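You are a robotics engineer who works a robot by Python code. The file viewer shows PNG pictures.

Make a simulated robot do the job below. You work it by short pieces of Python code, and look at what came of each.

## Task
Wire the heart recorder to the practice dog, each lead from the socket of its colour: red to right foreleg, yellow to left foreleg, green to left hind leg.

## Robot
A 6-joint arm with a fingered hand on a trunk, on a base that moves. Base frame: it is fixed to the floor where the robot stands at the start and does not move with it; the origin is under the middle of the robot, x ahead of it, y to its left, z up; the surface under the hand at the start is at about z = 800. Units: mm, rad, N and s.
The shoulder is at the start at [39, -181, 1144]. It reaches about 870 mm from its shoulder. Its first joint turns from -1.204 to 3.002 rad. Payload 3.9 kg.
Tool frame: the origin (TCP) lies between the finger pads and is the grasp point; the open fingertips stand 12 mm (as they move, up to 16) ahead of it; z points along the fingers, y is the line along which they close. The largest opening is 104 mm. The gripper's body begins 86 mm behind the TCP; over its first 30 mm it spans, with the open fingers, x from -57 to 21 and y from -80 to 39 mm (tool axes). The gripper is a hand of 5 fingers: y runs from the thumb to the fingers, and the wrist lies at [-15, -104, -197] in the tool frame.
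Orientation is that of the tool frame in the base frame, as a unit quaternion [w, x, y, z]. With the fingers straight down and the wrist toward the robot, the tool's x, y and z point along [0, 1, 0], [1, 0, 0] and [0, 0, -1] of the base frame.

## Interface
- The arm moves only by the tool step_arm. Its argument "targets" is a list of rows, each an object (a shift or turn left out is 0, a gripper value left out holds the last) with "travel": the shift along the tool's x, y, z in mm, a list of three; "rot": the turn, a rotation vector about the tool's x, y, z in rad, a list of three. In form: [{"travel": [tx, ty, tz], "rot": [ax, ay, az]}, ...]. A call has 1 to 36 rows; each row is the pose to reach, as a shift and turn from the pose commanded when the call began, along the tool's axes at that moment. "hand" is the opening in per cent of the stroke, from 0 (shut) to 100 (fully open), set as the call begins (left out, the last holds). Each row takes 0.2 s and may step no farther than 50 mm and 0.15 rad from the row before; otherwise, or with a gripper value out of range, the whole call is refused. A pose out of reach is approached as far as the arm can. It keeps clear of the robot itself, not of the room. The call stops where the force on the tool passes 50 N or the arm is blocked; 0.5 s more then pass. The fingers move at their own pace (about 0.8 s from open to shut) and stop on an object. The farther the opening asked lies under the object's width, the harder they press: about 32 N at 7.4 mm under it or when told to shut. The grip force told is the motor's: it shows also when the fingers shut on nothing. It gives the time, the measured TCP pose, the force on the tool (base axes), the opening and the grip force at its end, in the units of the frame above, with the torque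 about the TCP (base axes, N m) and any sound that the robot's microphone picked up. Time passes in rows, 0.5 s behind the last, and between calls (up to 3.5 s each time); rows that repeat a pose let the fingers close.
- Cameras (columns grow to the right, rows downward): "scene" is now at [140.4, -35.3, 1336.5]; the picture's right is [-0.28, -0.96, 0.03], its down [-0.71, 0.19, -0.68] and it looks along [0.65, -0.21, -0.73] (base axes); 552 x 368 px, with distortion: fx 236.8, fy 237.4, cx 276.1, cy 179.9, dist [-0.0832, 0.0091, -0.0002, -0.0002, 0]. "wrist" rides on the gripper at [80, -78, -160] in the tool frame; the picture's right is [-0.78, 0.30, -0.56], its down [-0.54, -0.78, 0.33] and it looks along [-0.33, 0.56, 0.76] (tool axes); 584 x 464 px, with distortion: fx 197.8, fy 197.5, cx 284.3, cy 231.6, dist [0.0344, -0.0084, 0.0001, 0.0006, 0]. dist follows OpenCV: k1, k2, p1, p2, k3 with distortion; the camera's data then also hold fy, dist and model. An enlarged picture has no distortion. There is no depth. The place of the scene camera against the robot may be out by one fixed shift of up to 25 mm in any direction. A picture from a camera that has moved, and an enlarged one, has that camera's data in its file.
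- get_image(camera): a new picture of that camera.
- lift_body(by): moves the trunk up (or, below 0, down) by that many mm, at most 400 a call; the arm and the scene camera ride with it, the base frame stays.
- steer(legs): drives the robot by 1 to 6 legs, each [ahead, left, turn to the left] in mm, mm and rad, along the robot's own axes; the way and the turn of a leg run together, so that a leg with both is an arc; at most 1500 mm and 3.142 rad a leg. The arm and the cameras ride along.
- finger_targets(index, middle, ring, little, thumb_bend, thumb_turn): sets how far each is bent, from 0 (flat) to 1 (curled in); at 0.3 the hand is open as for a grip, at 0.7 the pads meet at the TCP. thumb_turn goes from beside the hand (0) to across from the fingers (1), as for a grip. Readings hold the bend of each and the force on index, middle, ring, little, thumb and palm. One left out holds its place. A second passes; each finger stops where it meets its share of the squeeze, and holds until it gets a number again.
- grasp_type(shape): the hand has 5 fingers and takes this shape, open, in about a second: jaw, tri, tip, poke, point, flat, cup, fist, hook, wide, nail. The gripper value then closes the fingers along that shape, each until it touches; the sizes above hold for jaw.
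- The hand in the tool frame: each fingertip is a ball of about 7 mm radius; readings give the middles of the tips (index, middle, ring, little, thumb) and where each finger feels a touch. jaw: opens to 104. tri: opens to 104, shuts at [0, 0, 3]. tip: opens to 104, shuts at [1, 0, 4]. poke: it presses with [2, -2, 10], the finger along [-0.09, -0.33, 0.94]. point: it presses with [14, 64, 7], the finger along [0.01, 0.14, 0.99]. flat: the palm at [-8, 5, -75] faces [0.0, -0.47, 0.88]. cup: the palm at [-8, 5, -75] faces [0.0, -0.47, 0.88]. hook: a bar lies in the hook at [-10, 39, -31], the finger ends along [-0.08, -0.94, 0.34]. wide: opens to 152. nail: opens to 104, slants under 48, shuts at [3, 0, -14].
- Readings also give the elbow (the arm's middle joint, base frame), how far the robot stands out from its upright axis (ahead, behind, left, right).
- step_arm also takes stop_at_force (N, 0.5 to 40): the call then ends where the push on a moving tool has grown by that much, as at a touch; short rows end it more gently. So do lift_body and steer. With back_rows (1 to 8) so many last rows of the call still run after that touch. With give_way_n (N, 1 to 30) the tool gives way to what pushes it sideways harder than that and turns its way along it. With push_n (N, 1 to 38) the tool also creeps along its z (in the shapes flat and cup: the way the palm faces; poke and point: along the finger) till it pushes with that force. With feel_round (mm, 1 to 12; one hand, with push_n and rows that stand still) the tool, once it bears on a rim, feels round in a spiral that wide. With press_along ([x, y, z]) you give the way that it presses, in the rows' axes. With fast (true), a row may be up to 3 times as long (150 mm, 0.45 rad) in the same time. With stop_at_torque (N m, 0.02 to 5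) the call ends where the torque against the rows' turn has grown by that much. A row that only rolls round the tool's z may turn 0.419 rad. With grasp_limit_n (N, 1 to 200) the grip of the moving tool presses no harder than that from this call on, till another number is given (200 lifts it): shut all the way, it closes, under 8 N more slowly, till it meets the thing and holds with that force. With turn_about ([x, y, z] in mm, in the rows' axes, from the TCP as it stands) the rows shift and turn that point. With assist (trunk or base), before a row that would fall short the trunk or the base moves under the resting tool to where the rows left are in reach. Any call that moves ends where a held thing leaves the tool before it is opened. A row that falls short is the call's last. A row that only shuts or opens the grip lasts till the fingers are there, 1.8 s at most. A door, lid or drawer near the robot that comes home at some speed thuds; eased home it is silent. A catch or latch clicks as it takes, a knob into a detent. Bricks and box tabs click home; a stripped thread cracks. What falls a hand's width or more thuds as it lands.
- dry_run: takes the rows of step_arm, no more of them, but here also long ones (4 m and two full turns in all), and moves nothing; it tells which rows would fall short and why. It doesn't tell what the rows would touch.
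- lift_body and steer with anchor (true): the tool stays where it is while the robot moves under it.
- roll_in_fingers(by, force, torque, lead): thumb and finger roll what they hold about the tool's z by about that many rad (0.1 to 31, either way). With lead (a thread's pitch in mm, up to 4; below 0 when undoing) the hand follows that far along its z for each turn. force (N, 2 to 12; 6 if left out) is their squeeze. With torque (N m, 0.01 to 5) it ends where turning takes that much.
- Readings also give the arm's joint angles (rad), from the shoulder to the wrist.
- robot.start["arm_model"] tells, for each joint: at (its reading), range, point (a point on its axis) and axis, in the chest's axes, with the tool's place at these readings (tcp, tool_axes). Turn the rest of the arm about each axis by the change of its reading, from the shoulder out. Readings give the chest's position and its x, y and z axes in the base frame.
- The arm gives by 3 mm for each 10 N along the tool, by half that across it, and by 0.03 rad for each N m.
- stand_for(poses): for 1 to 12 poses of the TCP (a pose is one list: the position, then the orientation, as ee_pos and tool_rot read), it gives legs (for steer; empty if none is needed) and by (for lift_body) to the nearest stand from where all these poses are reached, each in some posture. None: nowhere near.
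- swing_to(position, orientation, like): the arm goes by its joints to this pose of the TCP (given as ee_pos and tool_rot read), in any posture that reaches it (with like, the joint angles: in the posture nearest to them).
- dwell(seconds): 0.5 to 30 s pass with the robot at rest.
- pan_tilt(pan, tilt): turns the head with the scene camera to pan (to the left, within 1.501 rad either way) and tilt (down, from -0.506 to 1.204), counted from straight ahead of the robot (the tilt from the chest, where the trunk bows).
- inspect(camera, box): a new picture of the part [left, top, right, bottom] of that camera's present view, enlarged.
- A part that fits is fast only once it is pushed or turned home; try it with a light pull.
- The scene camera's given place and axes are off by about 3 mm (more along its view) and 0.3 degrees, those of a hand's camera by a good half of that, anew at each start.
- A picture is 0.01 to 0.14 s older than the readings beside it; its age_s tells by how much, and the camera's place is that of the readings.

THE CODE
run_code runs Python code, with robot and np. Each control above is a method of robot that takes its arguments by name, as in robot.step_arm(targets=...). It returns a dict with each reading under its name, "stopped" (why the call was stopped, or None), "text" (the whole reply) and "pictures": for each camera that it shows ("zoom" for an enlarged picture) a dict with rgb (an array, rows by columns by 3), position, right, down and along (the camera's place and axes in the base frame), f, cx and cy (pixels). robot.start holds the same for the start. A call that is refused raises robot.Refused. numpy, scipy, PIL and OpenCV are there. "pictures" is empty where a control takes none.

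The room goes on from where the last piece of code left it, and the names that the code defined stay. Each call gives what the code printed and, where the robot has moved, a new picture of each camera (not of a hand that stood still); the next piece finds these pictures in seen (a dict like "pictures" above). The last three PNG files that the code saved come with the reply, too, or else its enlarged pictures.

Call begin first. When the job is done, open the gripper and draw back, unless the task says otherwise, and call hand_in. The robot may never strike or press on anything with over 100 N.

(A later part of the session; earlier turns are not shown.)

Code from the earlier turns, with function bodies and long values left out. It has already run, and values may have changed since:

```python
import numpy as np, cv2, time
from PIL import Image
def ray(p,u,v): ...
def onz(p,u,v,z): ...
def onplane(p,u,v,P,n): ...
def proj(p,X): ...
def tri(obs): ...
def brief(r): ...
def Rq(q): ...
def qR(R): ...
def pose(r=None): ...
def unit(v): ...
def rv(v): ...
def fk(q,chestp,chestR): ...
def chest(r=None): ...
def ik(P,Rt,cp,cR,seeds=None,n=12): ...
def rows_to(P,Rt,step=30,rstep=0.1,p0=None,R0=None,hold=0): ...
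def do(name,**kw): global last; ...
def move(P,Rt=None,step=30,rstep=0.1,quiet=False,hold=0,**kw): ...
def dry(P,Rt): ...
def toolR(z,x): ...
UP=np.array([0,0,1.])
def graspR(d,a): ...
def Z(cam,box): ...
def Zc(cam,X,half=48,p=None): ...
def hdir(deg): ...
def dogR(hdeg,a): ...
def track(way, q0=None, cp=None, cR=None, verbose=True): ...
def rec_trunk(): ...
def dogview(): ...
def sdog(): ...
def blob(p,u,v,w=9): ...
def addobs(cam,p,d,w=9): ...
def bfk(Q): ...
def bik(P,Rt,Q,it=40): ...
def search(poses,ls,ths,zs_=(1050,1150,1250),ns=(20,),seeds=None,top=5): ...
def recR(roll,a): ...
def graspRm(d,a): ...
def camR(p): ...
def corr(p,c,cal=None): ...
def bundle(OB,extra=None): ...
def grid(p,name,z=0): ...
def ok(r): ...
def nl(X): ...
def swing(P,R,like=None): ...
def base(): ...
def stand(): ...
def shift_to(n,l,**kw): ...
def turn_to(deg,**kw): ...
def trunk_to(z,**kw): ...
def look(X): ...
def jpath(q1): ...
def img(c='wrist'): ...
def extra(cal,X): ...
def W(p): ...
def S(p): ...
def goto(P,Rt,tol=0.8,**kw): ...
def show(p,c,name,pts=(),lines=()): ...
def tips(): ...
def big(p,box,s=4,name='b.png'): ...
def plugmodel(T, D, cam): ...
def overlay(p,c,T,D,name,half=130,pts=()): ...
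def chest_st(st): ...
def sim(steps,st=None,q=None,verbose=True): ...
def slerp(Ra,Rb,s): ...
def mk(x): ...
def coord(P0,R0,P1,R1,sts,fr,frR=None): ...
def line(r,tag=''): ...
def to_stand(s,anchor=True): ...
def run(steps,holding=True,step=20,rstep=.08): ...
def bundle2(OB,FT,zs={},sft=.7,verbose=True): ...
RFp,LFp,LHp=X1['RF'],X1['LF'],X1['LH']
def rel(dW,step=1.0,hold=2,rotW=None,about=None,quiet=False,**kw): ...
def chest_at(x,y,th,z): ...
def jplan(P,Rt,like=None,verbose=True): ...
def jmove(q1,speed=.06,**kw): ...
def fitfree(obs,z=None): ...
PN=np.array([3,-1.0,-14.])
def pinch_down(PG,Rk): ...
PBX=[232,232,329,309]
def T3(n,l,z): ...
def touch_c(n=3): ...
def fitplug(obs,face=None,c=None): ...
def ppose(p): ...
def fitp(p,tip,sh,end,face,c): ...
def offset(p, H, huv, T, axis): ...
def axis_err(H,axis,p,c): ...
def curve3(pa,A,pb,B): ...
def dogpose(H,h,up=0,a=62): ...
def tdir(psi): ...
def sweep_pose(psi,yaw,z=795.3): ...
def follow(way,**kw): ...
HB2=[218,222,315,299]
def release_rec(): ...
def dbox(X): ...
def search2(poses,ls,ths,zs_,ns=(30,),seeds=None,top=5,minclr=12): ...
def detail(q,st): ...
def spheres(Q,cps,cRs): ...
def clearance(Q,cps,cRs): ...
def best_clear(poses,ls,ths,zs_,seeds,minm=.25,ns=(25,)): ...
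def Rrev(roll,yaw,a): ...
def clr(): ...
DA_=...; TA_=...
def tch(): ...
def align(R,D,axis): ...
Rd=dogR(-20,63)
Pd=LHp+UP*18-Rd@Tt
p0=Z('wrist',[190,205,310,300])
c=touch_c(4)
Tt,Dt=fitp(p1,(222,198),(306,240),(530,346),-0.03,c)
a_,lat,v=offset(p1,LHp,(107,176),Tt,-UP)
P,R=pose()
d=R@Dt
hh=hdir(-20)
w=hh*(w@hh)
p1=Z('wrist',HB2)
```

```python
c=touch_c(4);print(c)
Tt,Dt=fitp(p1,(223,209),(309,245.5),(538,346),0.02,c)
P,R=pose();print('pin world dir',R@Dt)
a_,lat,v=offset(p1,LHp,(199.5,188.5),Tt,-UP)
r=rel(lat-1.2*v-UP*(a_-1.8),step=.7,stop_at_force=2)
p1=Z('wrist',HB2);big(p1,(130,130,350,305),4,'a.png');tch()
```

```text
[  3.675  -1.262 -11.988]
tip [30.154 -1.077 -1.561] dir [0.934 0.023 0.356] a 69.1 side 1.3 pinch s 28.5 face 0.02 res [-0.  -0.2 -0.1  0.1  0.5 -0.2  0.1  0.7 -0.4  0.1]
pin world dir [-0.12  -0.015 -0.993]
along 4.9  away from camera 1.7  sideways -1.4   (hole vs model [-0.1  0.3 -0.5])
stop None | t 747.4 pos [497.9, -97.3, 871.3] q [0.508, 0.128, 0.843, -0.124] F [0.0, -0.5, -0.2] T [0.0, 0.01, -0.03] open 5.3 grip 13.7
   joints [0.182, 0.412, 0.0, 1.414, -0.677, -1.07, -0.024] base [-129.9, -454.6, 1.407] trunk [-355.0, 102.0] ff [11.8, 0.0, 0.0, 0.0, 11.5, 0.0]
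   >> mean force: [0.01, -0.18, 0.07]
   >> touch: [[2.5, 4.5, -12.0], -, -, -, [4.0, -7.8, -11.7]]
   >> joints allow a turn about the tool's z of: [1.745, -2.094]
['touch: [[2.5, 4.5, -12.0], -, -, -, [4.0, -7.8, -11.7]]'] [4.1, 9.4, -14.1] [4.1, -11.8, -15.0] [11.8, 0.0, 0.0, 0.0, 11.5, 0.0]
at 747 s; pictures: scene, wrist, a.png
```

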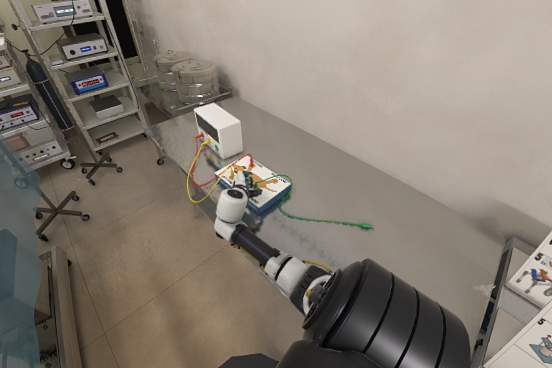

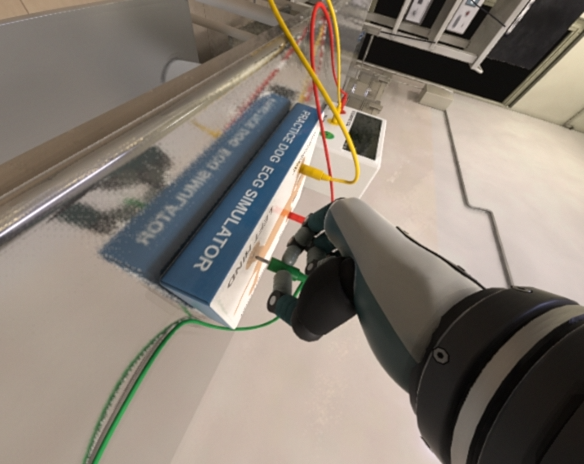

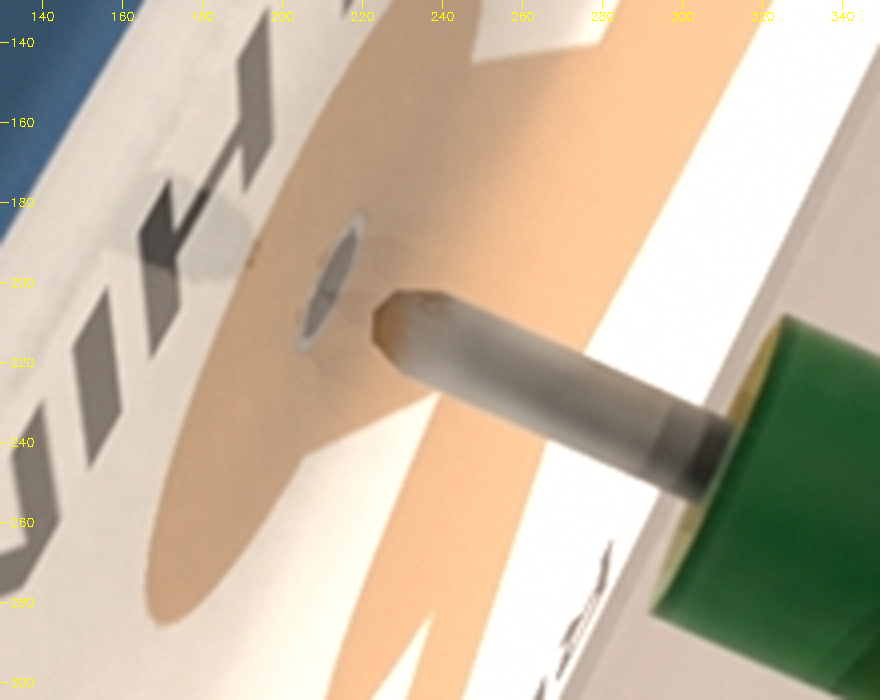

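```python
a_,lat,v=offset(p1,LHp,(212.3,200),Tt,-UP)
side=np.cross(-UP,v)
r=rel(side*(lat@side),step=.4,hold=1,quiet=True)
r=rel(-UP*4.8,step=.4,stop_at_force=2.5)
p1=Z('wrist',HB2);big(p1,(130,130,350,305),4,'a.png');tch()
```

```text
along 2.2  away from camera 1.1  sideways -0.6   (hole vs model [-0.1  0.7 -0. ])
stop None | t 751.3 pos [497.5, -96.1, 866.6] q [0.508, 0.128, 0.843, -0.125] F [1.6, 1.0, 1.7] T [0.02, -0.01, -0.05] open 5.3 grip 13.1
   joints [0.183, 0.407, 0.0, 1.396, -0.688, -1.058, -0.012] base [-129.9, -454.6, 1.407] trunk [-355.0, 102.0] ff [12.3, 0.0, 0.0, 0.0, 11.7, 0.0]
   >> mean force: [0.74, 0.39, 0.69]
   >> touch: [[3.6, 3.5, -10.5], -, -, -, [3.8, -6.7, -12.7]]
   >> joints allow a turn about the tool's z of: [1.571, -1.92]
['touch: [[3.6, 3.5, -10.5], -, -, -, [3.8, -6.7, -12.7]]'] [4.1, 9.4, -14.1] [3.0, -12.6, -15.0] [12.3, 0.0, 0.0, 0.0, 11.7, 0.0]
at 751 s; pictures: scene, wrist, a.png
```

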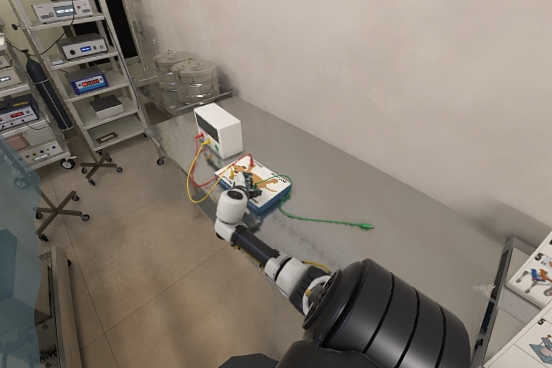

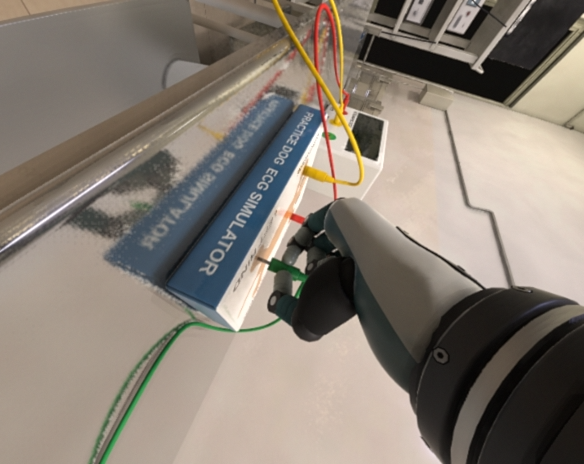

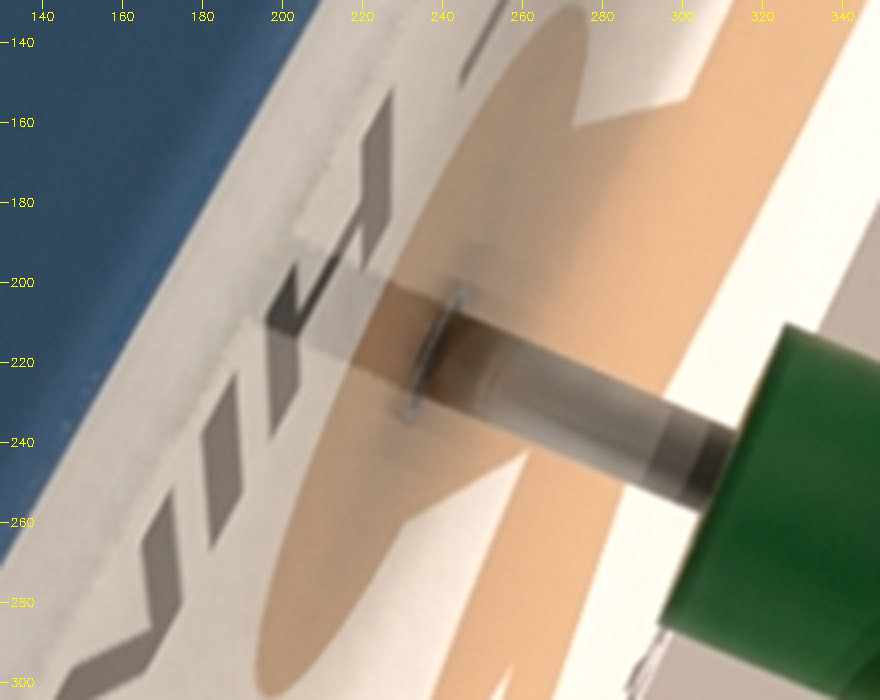

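```python
c=touch_c(4);print(c)
a_,lat=axis_err(LHp,-UP,p1,c)
r=rel(lat*.8-UP*1.0,step=.4,stop_at_force=4)
p1=Z('wrist',HB2);a_,lat=axis_err(LHp,-UP,p1,c)
r=rel(-UP*5,step=.5,stop_at_force=8)
p1=Z('wrist',HB2);tch()
```

```text
[  3.1    -0.912 -10.575]
pinch to hole: along 24.8 across [-2.4 -0.5  0. ] 2.4
stop stopped in row 8: the force on the tool changed by as much as was asked; the commanded pose now lies on the row's line, as far along as the tool got | t 755.5 pos [495.8, -95.2, 866.8] q [0.507, 0.128, 0.843, -0.124] F [-0.3, 0.2, -0.5] T [-0.02, 0.02, 0.01] open 3.9 grip 27.3
   joints [0.185, 0.403, 0.0, 1.395, -0.691, -1.059, -0.014] base [-129.9, -454.7, 1.407] trunk [-355.0, 102.0] ff [22.3, 0.1, 0.0, 0.1, 23.1, 0.1]
   >> mean force: [1.8, 2.29, 0.9]
   >> touch: [[3.0, 4.9, -8.9], -, -, -, [0.6, -6.2, -9.7]]
   >> joints allow a turn about the tool's z of: [1.745, -1.92]
   >> stopped in row 8: the force on the tool changed by as much as was asked; the commanded pose now lies on the row's line, as far along as the tool got
pinch to hole: along 25.1 across [-2.1 -1.   0. ] 2.3
stop None | t 758.4 pos [495.4, -96.2, 862.7] q [0.507, 0.127, 0.843, -0.124] F [-0.6, -0.8, 3.4] T [-0.01, 0.06, 0.01] open 3.9 grip 29.6
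   joints [0.185, 0.4, 0.0, 1.384, -0.698, -1.051, -0.005] base [-129.9, -454.6, 1.407] trunk [-355.0, 102.0] ff [24.5, 0.0, 0.0, 0.1, 25.3, 0.1]
   >> mean force: [-0.19, -0.42, 3.01]
   >> touch: [[3.3, 5.2, -9.1], -, -, -, [3.5, -7.4, -9.0]]
   >> joints allow a turn about the tool's z of: [1.571, -1.92]
['touch: [[3.3, 5.2, -9.1], -, -, -, [3.5, -7.4, -9.0]]'] [3.1, 8.7, -13.1] [2.7, -11.1, -15.3] [24.5, 0.0, 0.0, 0.1, 25.3, 0.1]
at 758 s; pictures: scene, wrist, 781_zoom.png, 783_zoom.png
```

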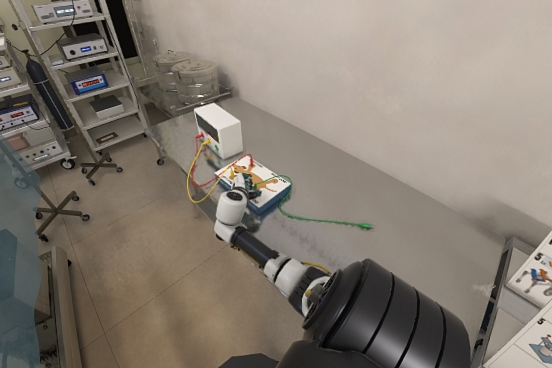

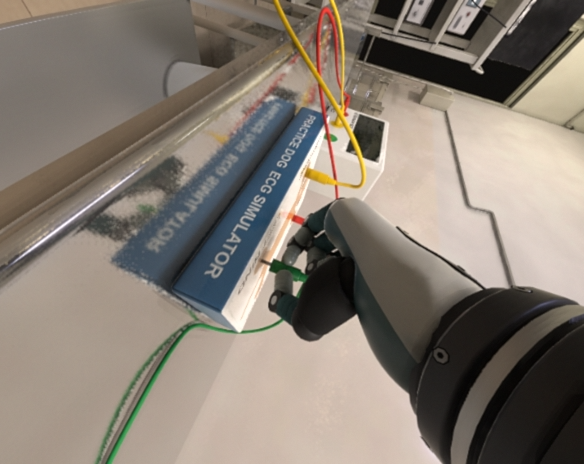

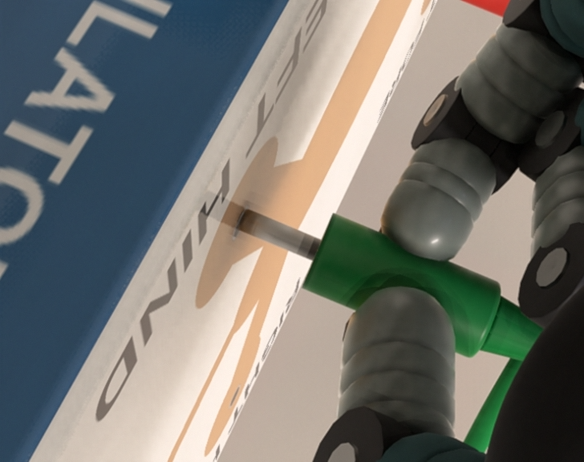

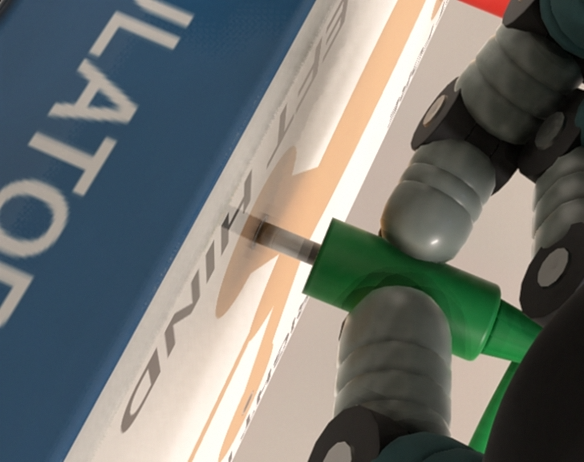

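```python
c=touch_c(2);a_,lat=axis_err(LHp,-UP,p1,c)
r=rel(lat*.4-UP*6,step=.5,stop_at_force=10)
p1=Z('wrist',HB2);tch()
```

```text
pinch to hole: along 21.9 across [-2.3 -1.6  0. ] 2.8
stop None | t 762.5 pos [494.8, -95.8, 860.8] q [0.508, 0.13, 0.843, -0.12] F [0.6, 0.2, 8.0] T [0.0, 0.07, -0.02] open 4.3 grip 30.0
   joints [0.183, 0.396, 0.0, 1.374, -0.71, -1.038, 0.012] base [-129.9, -454.6, 1.407] trunk [-355.0, 102.0] ff [24.6, 0.0, 0.1, 0.1, 26.1, 0.0]
   >> mean force: [-0.24, -1.25, 7.89]
   >> touch: [[2.9, 4.7, -7.7], -, -, -, [3.0, -6.9, -9.7]]
   >> joints allow a turn about the tool's z of: [1.571, -1.92]
['touch: [[2.9, 4.7, -7.7], -, -, -, [3.0, -6.9, -9.7]]'] [4.2, 9.5, -13.4] [2.7, -11.1, -15.3] [24.6, 0.0, 0.1, 0.1, 26.1, 0.0]
at 763 s; pictures: scene, wrist, 788_zoom.png
```

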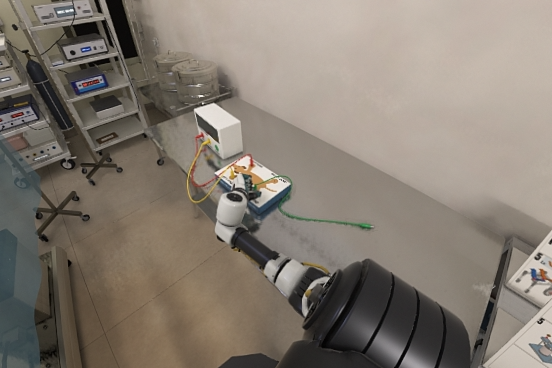

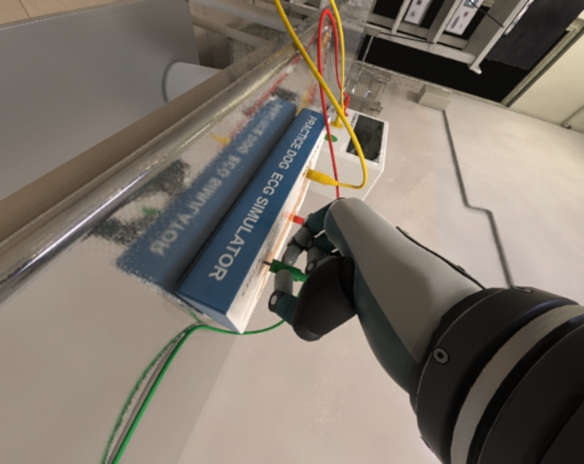

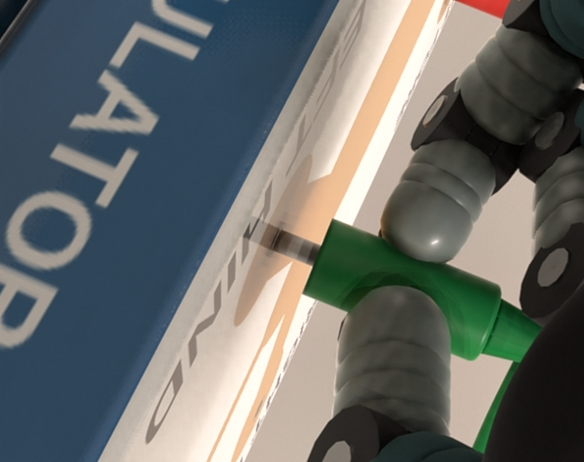

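```python
r=rel(-UP*5,step=.5,stop_at_force=10)
p1=Z('wrist',HB2);tch()
```

```text
stop None | t 765.1 pos [492.4, -95.7, 859.0] q [0.51, 0.13, 0.842, -0.118] F [-1.1, 0.0, 13.8] T [0.04, 0.08, 0.01] open 4.3 grip 29.9
   joints [0.182, 0.396, 0.0, 1.365, -0.719, -1.028, 0.023] base [-129.9, -454.6, 1.407] trunk [-355.0, 102.0] ff [25.3, 0.1, 0.0, 0.0, 27.2, 0.0]
   >> mean force: [-0.76, -0.41, 13.71]
   >> touch: [[3.3, 4.6, -9.7], -, -, -, [2.0, -6.8, -9.0]]
   >> joints allow a turn about the tool's z of: [1.571, -1.92]
['touch: [[3.3, 4.6, -9.7], -, -, -, [2.0, -6.8, -9.0]]'] [4.2, 9.5, -13.4] [2.7, -11.1, -15.3] [25.3, 0.1, 0.0, 0.0, 27.2, 0.0]
at 765 s; pictures: scene, wrist, 791_zoom.png
```

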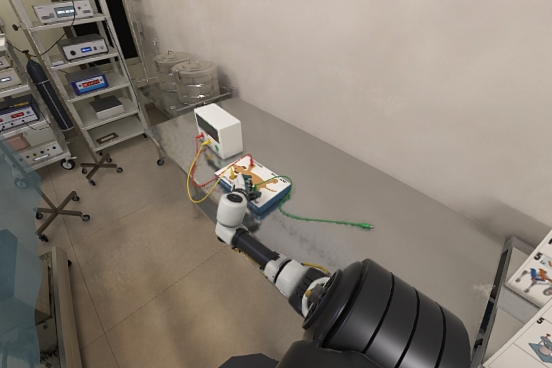

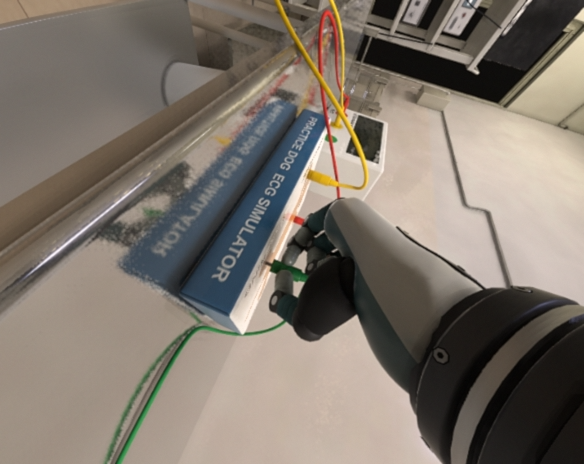

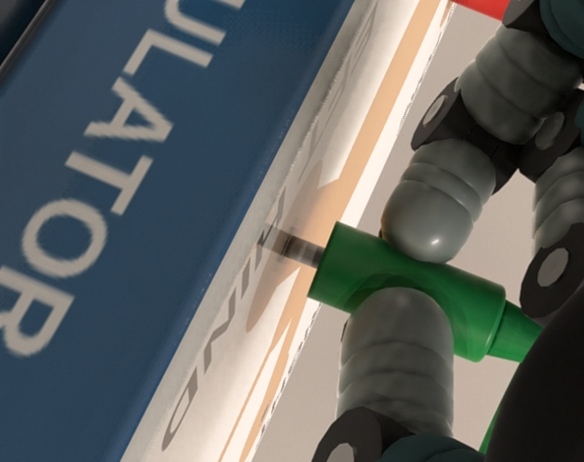

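```python
r=rel(-UP*3.5,step=.5,stop_at_force=7)
p1=Z('wrist',HB2);tch()
```

```text
stop None | t 767.1 pos [493.5, -95.7, 856.1] q [0.51, 0.13, 0.842, -0.118] F [-3.2, -2.1, 16.2] T [0.06, 0.11, 0.0] open 4.2 grip 30.2
   joints [0.183, 0.393, 0.0, 1.353, -0.726, -1.019, 0.031] base [-129.9, -454.6, 1.407] trunk [-355.0, 102.0] ff [24.9, 0.0, 0.1, 0.1, 28.8, 0.0]
   >> mean force: [-2.46, -1.49, 16.2]
   >> touch: [[3.0, 4.6, -9.0], -, -, -, [0.9, -7.7, -10.1]]
   >> joints allow a turn about the tool's z of: [1.571, -1.92]
['touch: [[3.0, 4.6, -9.0], -, -, -, [0.9, -7.7, -10.1]]'] [3.8, 9.3, -15.0] [2.2, -11.7, -14.8] [24.9, 0.0, 0.1, 0.1, 28.8, 0.0]
at 767 s; pictures: scene, wrist, 794_zoom.png
```

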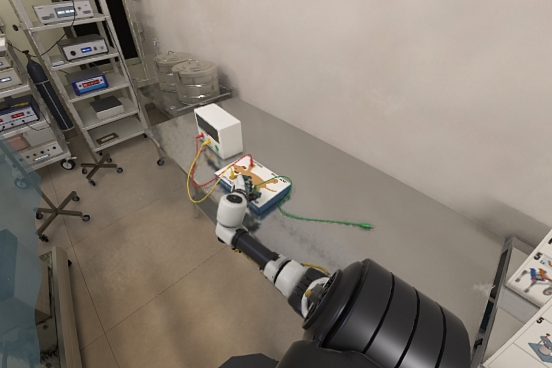

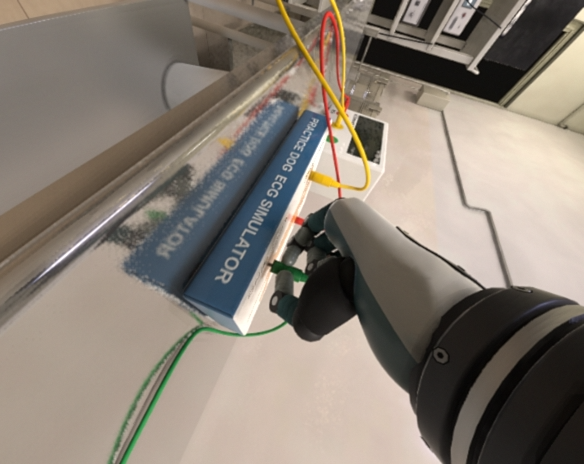

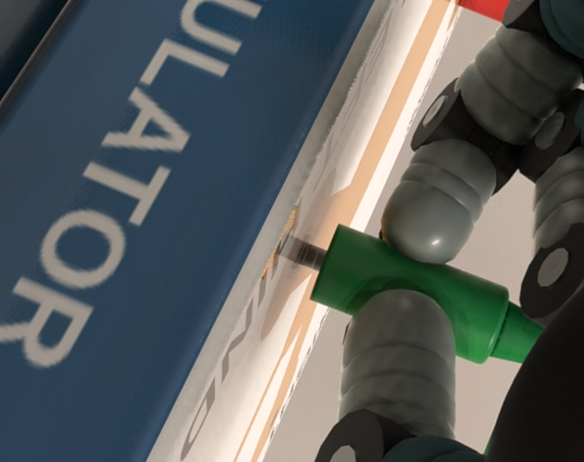

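```python
r=rel([-1.3,-.8,0],step=.4,hold=3)
r=rel(-UP*3,step=.5,stop_at_force=6)
p1=Z('wrist',HB2);tch()
```

```text
stop None | t 768.6 pos [493.3, -96.1, 853.0] q [0.508, 0.129, 0.843, -0.118] F [2.0, 1.3, 8.4] T [0.06, 0.07, -0.01] open 4.1 grip 29.7
   joints [0.178, 0.391, 0.0, 1.354, -0.73, -1.021, 0.035] base [-129.8, -454.6, 1.407] trunk [-355.0, 102.0] ff [26.5, 0.0, 0.0, 0.2, 26.4, 0.0]
   >> mean force: [0.7, 1.19, 9.19]
   >> touch: [[3.8, 4.9, -8.9], -, -, -, [2.1, -7.1, -10.0]]
   >> joints allow a turn about the tool's z of: [1.571, -1.92]
   >> heard: snap
stop None | t 770.4 pos [493.3, -96.0, 852.8] q [0.509, 0.131, 0.843, -0.118] F [0.2, -0.7, 13.2] T [0.08, 0.11, -0.02] open 4.2 grip 30.3
   joints [0.18, 0.389, 0.0, 1.346, -0.733, -1.014, 0.04] base [-129.9, -454.6, 1.407] trunk [-355.0, 102.0] ff [25.9, 0.0, 0.1, 0.0, 27.8, 0.0]
   >> mean force: [-0.64, -0.48, 14.34]
   >> touch: [[4.2, 4.3, -8.8], -, -, -, [2.5, -7.7, -10.2]]
   >> joints allow a turn about the tool's z of: [1.571, -1.92]
['touch: [[4.2, 4.3, -8.8], -, -, -, [2.5, -7.7, -10.2]]'] [4.2, 9.4, -14.0] [3.4, -11.4, -15.6] [25.9, 0.0, 0.1, 0.0, 27.8, 0.0]
at 770 s; pictures: scene, wrist, 798_zoom.png
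```

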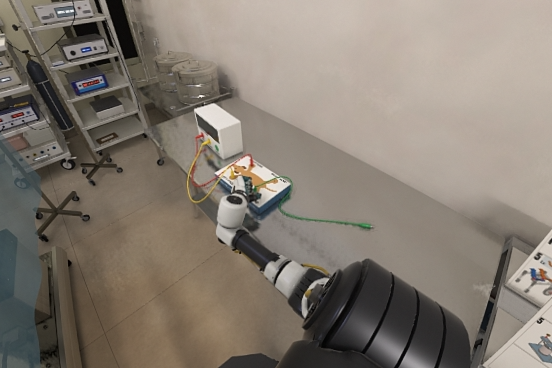

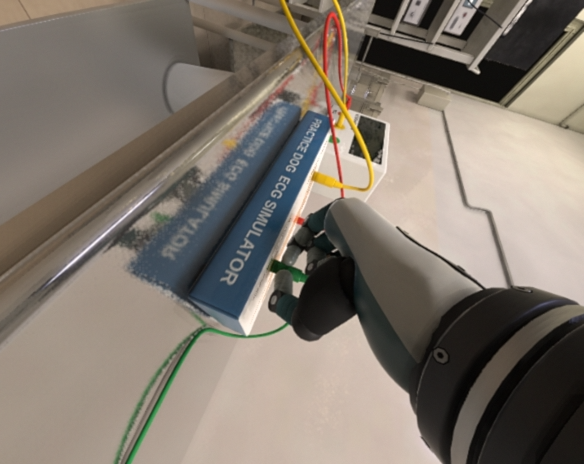

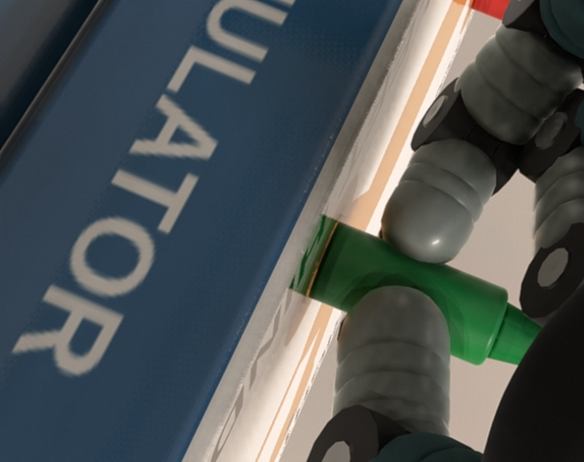

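```python
P,R=pose()
r=do('step_arm',targets=[{}]*8,push_n=2,press_along=(R.T@-UP).tolist());brief(r)
r=do('step_arm',targets=[{}]*6,hand=22);brief(r)
P,R=pose();hh=hdir(-20)
r=move(P-hh*28+UP*28,R,step=4,stop_at_force=4)
p1=Z('wrist',[200,190,340,301])
```

```text
stop None | t 772.3 pos [493.3, -96.4, 853.4] q [0.507, 0.129, 0.844, -0.121] F [-0.4, 2.8, 1.8] T [0.02, -0.01, -0.02] open 4.1 grip 30.7
   joints [0.176, 0.391, 0.0, 1.361, -0.721, -1.03, 0.024] base [-129.9, -454.6, 1.407] trunk [-355.0, 102.0] ff [27.2, 0.0, 0.1, 0.0, 26.2, 0.0]
   >> mean force: [-0.43, 1.28, 3.96]
   >> touch: [[5.3, 3.7, -8.1], -, -, -, [2.2, -7.1, -9.7]]
   >> joints allow a turn about the tool's z of: [1.571, -1.92]
stop None | t 774.4 pos [493.4, -97.2, 852.6] q [0.508, 0.129, 0.843, -0.122] F [0.1, -0.2, 0.5] T [0.02, -0.01, 0.01] open 23.6 grip 0.1
   joints [0.176, 0.391, 0.0, 1.361, -0.721, -1.03, 0.024] base [-129.9, -454.6, 1.407] trunk [-355.0, 102.0] ff [0.1, 0.0, 0.0, 0.0, 0.0, 0.1]
   >> mean force: [-0.41, 0.62, 0.24]
   >> joints allow a turn about the tool's z of: [1.571, -1.92]
stop None | t 776.9 pos [467.5, -87.5, 881.6] q [0.508, 0.129, 0.843, -0.122] F [0.0, 0.1, 0.8] T [-0.02, 0.0, -0.02] open 23.6 grip 0.0
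   joints [0.194, 0.344, 0.0, 1.468, -0.728, -1.121, -0.065] base [-129.9, -454.6, 1.407] trunk [-355.0, 102.0] ff [0.1, 0.0, 0.1, 0.0, 0.0, 0.0]
   >> joints allow a turn about the tool's z of: [1.745, -2.094]
at 777 s; pictures: scene, wrist, 803_zoom.png
```

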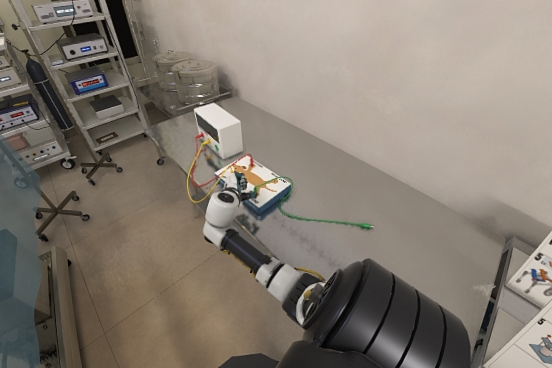

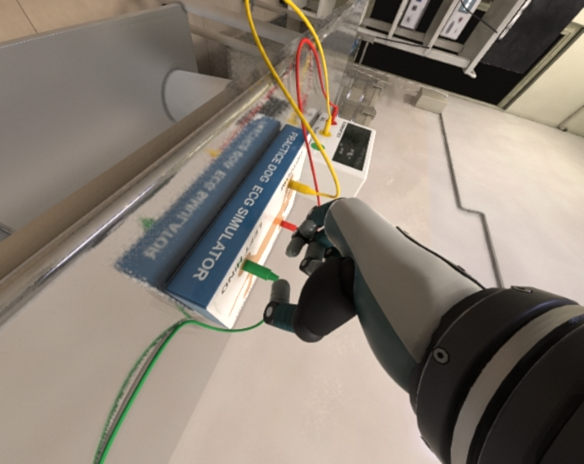

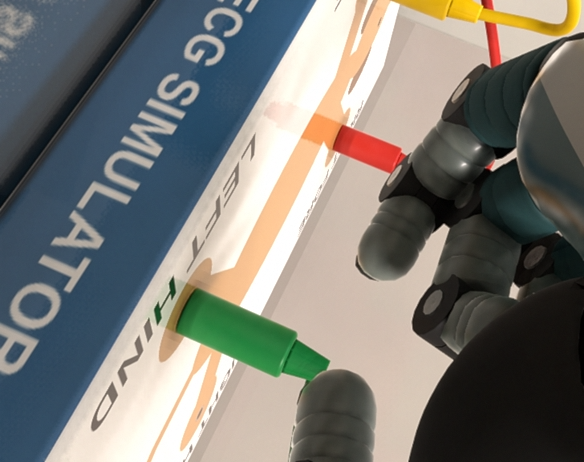

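```python
P,R=pose()
r=move(P+UP*120,R,step=12,stop_at_force=4)
look(T3(620,-150,820))
sc=Zc('scene',T3(620,-120,810),half=110)
zs1=Zc('scene',TA_-26*DA_,half=20)
```

```text
stop None | t 782.1 pos [467.8, -86.9, 1000.2] q [0.508, 0.128, 0.843, -0.123] F [-0.3, 0.4, -0.8] T [-0.04, -0.03, -0.03] open 23.6 grip 0.1
   joints [0.3, 0.417, 0.0, 1.73, -0.569, -1.389, -0.326] base [-129.9, -454.6, 1.407] trunk [-355.0, 102.0] ff [0.0, 0.0, 0.0, 0.0, 0.1, 0.1]
   >> joints allow a turn about the tool's z of: [2.443, -1.396]
at 783 s; pictures: scene, wrist, 808_zoom.png, 810_zoom.png
```

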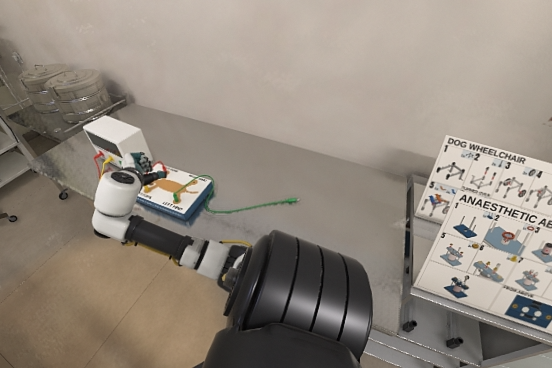

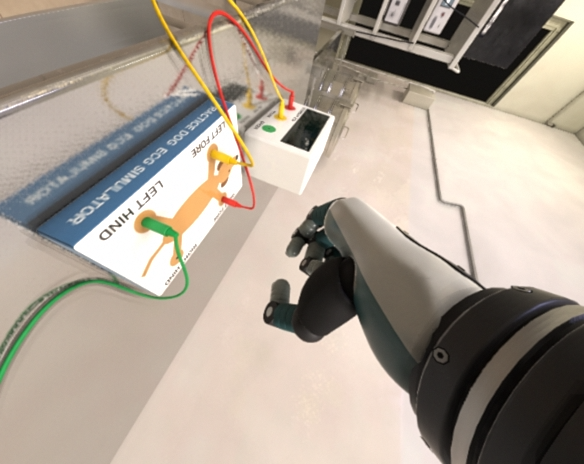

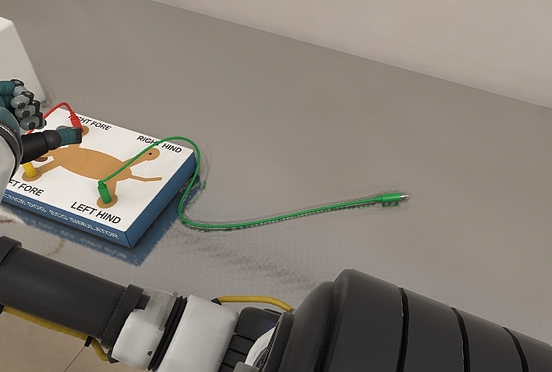

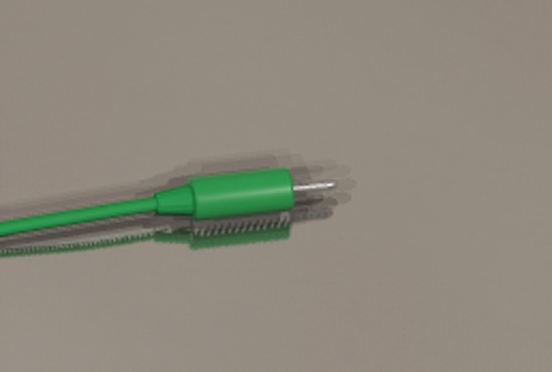

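```python
qb=S(zs1)
TA2,DA2=fitfree([(qb,0,335,185,1),(qb,14,288,188,1),(qb,52,157,204,1)],806.5);print(nl(TA2))
q=S(sc)
for uv in [(340,207),(280,217),(220,225),(190,222)]: print(uv,nl(onz(q,*uv,803)))
GA=TA2-30*DA2;GA[2]=806.5
sd=[[.76,.12,0,1.3,-.17,-1.64,1.8],[1,.9,0,.5,-.3,-1.8,2.8],[.5,.5,0,1.2,0,-1.5,2.5]]
for yaw in (-50,-40,-30,-20):
  for a in (55,65,75):
    R_=graspR(tdir(yaw),a);P_=GA-R_@PN;print(yaw,a)
    search2([(P_,R_),(P_+UP*50,R_)],range(-300,600,50),range(-40,100,10),(1150,1200,1250,1330),ns=(25,),seeds=sd,top=2)
```

```text
tip [ 563.259 -517.034  806.034] dir [ 0.247 -0.969 -0.016] psi -56.2 res [ 0.4 -0.4  0.   0.3 -0.4  0.  -0.2  0.2]
[ 703. -300.  806.]
(340, 207) [ 642. -214.  803.]
(280, 217) [ 589. -142.  803.]
(220, 225) [540. -71. 803.]
(190, 222) [527. -29. 803.]
-50 55
-50 65
  0.22 (25, 200, 40, 1200) [ 0.44  0.91  0.    0.61  0.15 -1.6   2.64] [ 0.29  1.02  0.    0.87  0.33 -1.77  2.68] clear box/wall/low [393. 236. 878.]
  0.20 (25, 150, 30, 1200) [ 0.79  0.63  0.    0.49 -0.24 -1.62  2.62] [ 0.72  0.68  0.    0.74 -0.18 -1.81  2.56] clear box/wall/low [396. 236. 877.]
-50 75
  0.13 (25, 100, 50, 1250) [ 0.23  0.93  0.    0.67  0.47 -1.7   2.73] [-0.01  1.1   0.    0.98  0.76 -1.82  2.87] clear box/wall/low [413. 218. 894.]
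  0.10 (25, 100, 30, 1200) [ 0.94  0.58  0.    0.35 -0.22 -1.69  2.54] [ 0.85  0.62  0.    0.65 -0.17 -1.9   2.48] clear box/wall/low [415. 218. 894.]
-40 55
-40 65
  0.32 (25, 200, 30, 1200) [ 0.61  0.73  0.    0.65 -0.13 -1.53  2.46] [ 0.56  0.79  0.    0.86 -0.06 -1.69  2.42] clear box/wall/low [394. 245. 875.]
  0.31 (25, 150, 10, 1150) [ 1.06  0.27  0.    0.48 -0.59 -1.56  2.4 ] [ 1.06  0.29  0.    0.64 -0.59 -1.69  2.29] clear box/wall/low [395. 245. 875.]
-40 75
  0.22 (25, 200, 40, 1200) [ 0.4   0.96  0.    0.66  0.28 -1.6   2.4 ] [ 0.23  1.08  0.    0.9   0.47 -1.75  2.46] clear box/wall/low [408. 223. 894.]
  0.19 (25, 150, 30, 1200) [ 0.75  0.67  0.    0.57 -0.14 -1.64  2.35] [ 0.7   0.72  0.    0.78 -0.08 -1.82  2.31] clear box/wall/low [410. 223. 894.]
-30 55
-30 65
  0.43 (25, 200, 10, 1150) [ 0.96  0.37  0.    0.63 -0.51 -1.46  2.18] [ 0.97  0.39  0.    0.77 -0.5  -1.58  2.1 ] clear box/wall/low [396. 255. 874.]
  0.41 (25, 250, 20, 1150) [ 0.76  0.67  0.    0.75 -0.24 -1.47  2.18] [ 0.76  0.72  0.    0.89 -0.2  -1.59  2.11] clear box/wall/low [391. 255. 874.]
-30 75
  0.32 (25, 200, 30, 1200) [ 0.62  0.76  0.    0.66 -0.04 -1.53  2.19] [ 0.57  0.83  0.    0.86  0.03 -1.69  2.17] clear box/wall/low [409. 230. 892.]
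  0.32 (25, 150, 40, 1250) [ 0.28  0.84  0.    0.78  0.2  -1.54  2.4 ] [ 0.15  0.96  0.    1.02  0.36 -1.69  2.45] clear box/wall/low [409. 230. 894.]
-20 55
-20 65
  0.50 (25, 200, 20, 1200) [ 0.6   0.58  0.    0.83 -0.27 -1.37  2.16] [ 0.59  0.63  0.    0.99 -0.21 -1.51  2.1 ] clear box/wall/low [405. 266. 874.]
  0.50 (25, 100, 20, 1250) [ 0.62  0.37  0.    0.72 -0.46 -1.36  2.31] [ 0.6   0.41  0.    0.93 -0.42 -1.51  2.22] clear box/wall/low [406. 266. 874.]
-20 75
  0.42 (25, 200, 10, 1150) [ 1.    0.4   0.    0.59 -0.44 -1.46  1.91] [ 1.02  0.42  0.    0.73 -0.43 -1.58  1.83] clear box/wall/low [402. 240. 892.]
  0.41 (25, 150, 30, 1250) [ 0.51  0.66  0.    0.72 -0.1  -1.43  2.17] [ 0.44  0.72  0.    0.94 -0.02 -1.6   2.15] clear box/wall/low [412. 240. 892.]
at 783 s; pictures: none, as the robot has not moved
```

```python
s=stand()
okk=run([('ride',[s[0],s[1],s[2],1340]),('ride',[25,s[1],65,1340]),('ride',[25,200,65,1340]),('ride',[25,200,32,1340])],holding=False)
print(nl(pose()[0]))
Rk=graspR(tdir(-41),65);PG=GA-Rk@PN
stA=np.array([25,200,32,1200.]);cp,cR=chest_st(stA)
for up in (0,50):
    Q,e,sv,ps_=bik((cR.T@(PG+UP*up-cp))[None],(cR.T@Rk)[None],np.array([[.56,.79,0,.86,-.06,-1.69,2.42]]),it=60);print(Q,e,sv)
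qh=Q[0].copy();jpath(qh);look(T3(650,-150,830))
```

```text
ride stop None pos [467.0, -87.2, 1086.6] F [0.6, -1.3, -0.5] ff 0.1 0.1 q [ 0.29  0.4   0.    1.7  -0.58 -1.37 -0.33] stand [  28.9 -471.9  100.1 1340. ] []
ride stop None pos [570.3, -501.8, 1088.7] F [-0.3, -0.4, 0.0] ff 0.1 0.1 q [ 0.3   0.4   0.    1.7  -0.58 -1.37 -0.33] stand [  25.1 -473.5   64.6 1339.7] []
ride stop None pos [799.8, 138.8, 1089.3] F [-0.3, 0.1, 0.4] ff 0.0 0.0 q [ 0.3   0.4   0.    1.7  -0.58 -1.38 -0.33] stand [  31.5  204.6   64.5 1340.2] []
ride stop None pos [667.0, -229.2, 1089.3] F [0.0, 0.1, -0.4] ff 0.0 0.0 q [ 0.3   0.4   0.    1.7  -0.58 -1.37 -0.33] stand [  35.   203.    32.4 1339.9] []
[ 705.    6. 1089.]
[[ 0.557  0.77   0.     0.679 -0.068 -1.551  2.491]] [0.] [0.138]
[[ 0.492  0.845  0.     0.886  0.018 -1.711  2.466]] [0.] [0.167]
tcp [ 703.    9. 1092.] elbow [ 306.   12. 1059.] wrist [ 551.  130. 1202.]
tcp [ 714.  -18. 1053.] elbow [ 323.   -4. 1072.] wrist [ 586.  104. 1190.]
tcp [ 723.  -50. 1024.] elbow [ 338.  -19. 1088.] wrist [ 619.   69. 1181.]
tcp [ 729.  -91. 1005.] elbow [ 352.  -35. 1105.] wrist [ 646.   28. 1175.]
tcp [ 731. -141.  996.] elbow [ 363.  -50. 1123.] wrist [ 667.  -19. 1173.]
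tcp [ 724. -199.  995.] elbow [ 373.  -66. 1142.] wrist [ 681.  -71. 1174.]
tcp [ 702. -262. 1001.] elbow [ 380.  -81. 1162.] wrist [ 687. -126. 1178.]
at 795 s; pictures: scene, wrist
```

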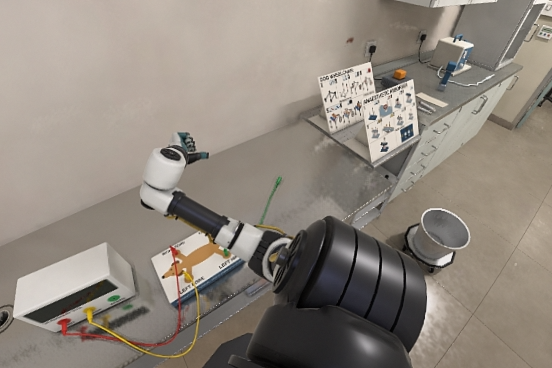

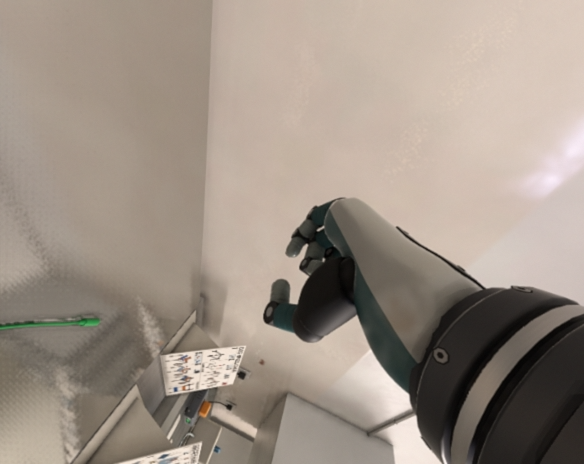

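```python
r=jmove(qh)
if ok(r):
    r=do('lift_body',by=-135.,stop_at_force=5);line(r);print(nl(pose()[0]),nl(PG))
    r=goto(PG+UP*45,Rk,step=6,stop_at_force=4,hand=24)
    z2=Z('wrist',[222,222,338,314]);show(z2,'w','b.png',pts=[GA,TA2,TA2-52*DA2])
    zs1=Zc('scene',T3(560,-50,900),half=90);Image.fromarray(zs1['rgb']).save('a.png')
```

```text
jmove stop None pos [574.8, -485.2, 999.8] F [0.1, 0.4, 0.0] ff 0.0 0.1 q [ 0.48  0.85  0.    0.91  0.02 -1.73  2.48] stand [  35.   203.    32.4 1339.7] []
 stop None pos [575.1, -483.4, 864.5] F [-0.4, -0.6, 0.7] ff 0.0 0.0 q [ 0.44  0.9   0.    1.01  0.11 -1.76  2.52] stand [  35.   203.    32.4 1205.1] []
[ 703. -264.  864.] [ 688. -278.  793.]
stop None | t 816.9 pos [555.6, -492.1, 837.2] q [0.11, 0.844, -0.49, 0.188] F [-0.3, 0.2, 0.2] T [-0.04, 0.02, -0.03] open 24.7 grip 0.1
   joints [0.403, 0.878, 0.0, 0.951, 0.077, -1.719, 2.506] base [100.6, 179.7, 0.226] trunk [-308.0, 149.0] ff [0.0, 0.0, 0.0, 0.1, 0.0, 0.0]
   >> joints allow a turn about the tool's z of: [0.524, -1.222]
at 817 s; pictures: scene, wrist, b.png, a.png
```

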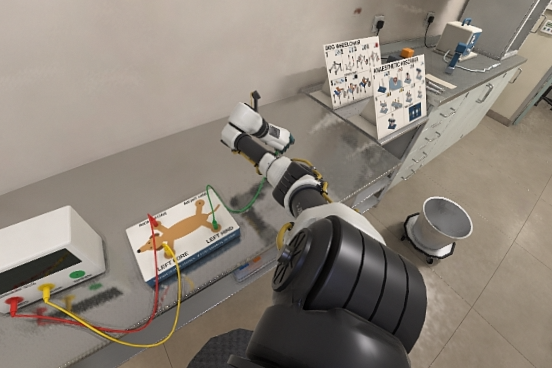

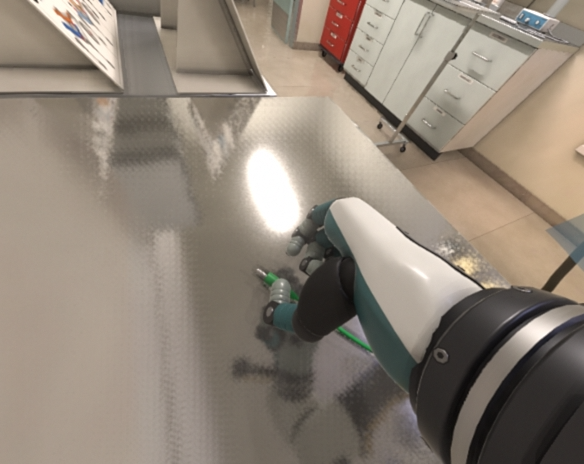

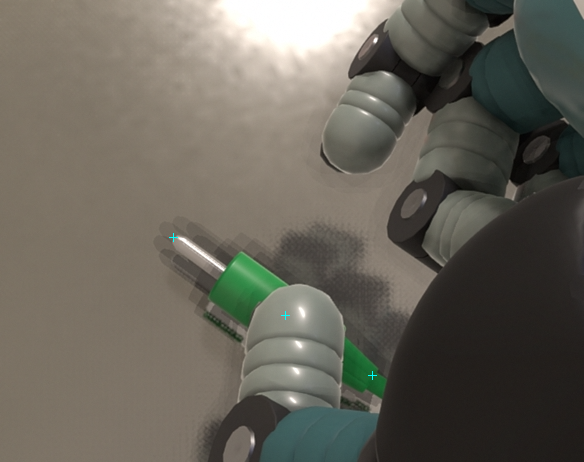

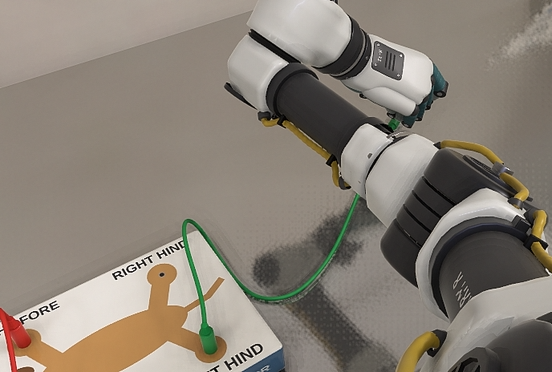

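```python
q2=W(z2)
TA3,DA3=fitfree([(q2,0,175,238,.4),(q2,14,227,277,.4),(q2,52,374,381,.5)],806.5)
GA=TA3-30*DA3;GA[2]=806.5
Rk=graspR(tdir(-48),65);PG=GA-Rk@PN
w=sim([('arm',PG+UP*17,Rk),('arm',PG-UP*3,Rk),('arm',PG+UP*20,Rk)]);print(w)
if w and w>.18:
    r=goto(PG+UP*17,Rk,step=3,stop_at_force=3,hand=21);print(tips())
    z2=Z('wrist',PBX);show(z2,'w','b.png',pts=[GA,TA3,TA3-14*DA3,TA3-52*DA3]+[np.r_[t[:2],807] for t in tips()])
```

```text
tip [ 563.385 -516.017  806.841] dir [ 0.243 -0.97   0.01 ] psi -56.5 res [ 0.1  0.5  0.  -0.5 -0.2  0.   0.2 -0.1]
arm [  35.   203.    32.4 1205.1] tcp [ 688. -277.  810.] q [ 0.59  0.78  0.    0.65 -0.06 -1.63  2.56] margin 0.32 sv 0.13 jump 0.17 elbow [ 402.  -58. 1019.] lowest over table 1014
arm [  35.   203.    32.4 1205.1] tcp [ 688. -277.  790.] q [ 0.65  0.75  0.    0.52 -0.1  -1.54  2.57] margin 0.42 sv 0.10 jump 0.07 elbow [ 410.  -44. 1021.] lowest over table 1019
arm [  35.   203.    32.4 1205.1] tcp [ 688. -277.  813.] q [ 0.59  0.79  0.    0.67 -0.05 -1.64  2.56] margin 0.36 sv 0.12 jump 0.08 elbow [ 402.  -59. 1019.] lowest over table 1019
0.24296913053609784
stop None | t 819.6 pos [556.7, -490.2, 809.6] q [0.121, 0.811, -0.543, 0.179] F [-0.3, -0.1, 0.1] T [0.02, 0.0, 0.03] open 21.9 grip 0.0
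   joints [0.611, 0.785, 0.0, 0.637, -0.07, -1.634, 2.553] base [100.6, 179.7, 0.226] trunk [-308.0, 149.0] ff [0.1, 0.1, 0.1, 0.0, 0.0, 0.1]
   >> joints allow a turn about the tool's z of: [0.175, -1.745]
[array([ 538.865, -494.358,  822.824]), array([ 571.849, -479.898,  825.464])]
at 820 s; pictures: scene, wrist, b.png
```

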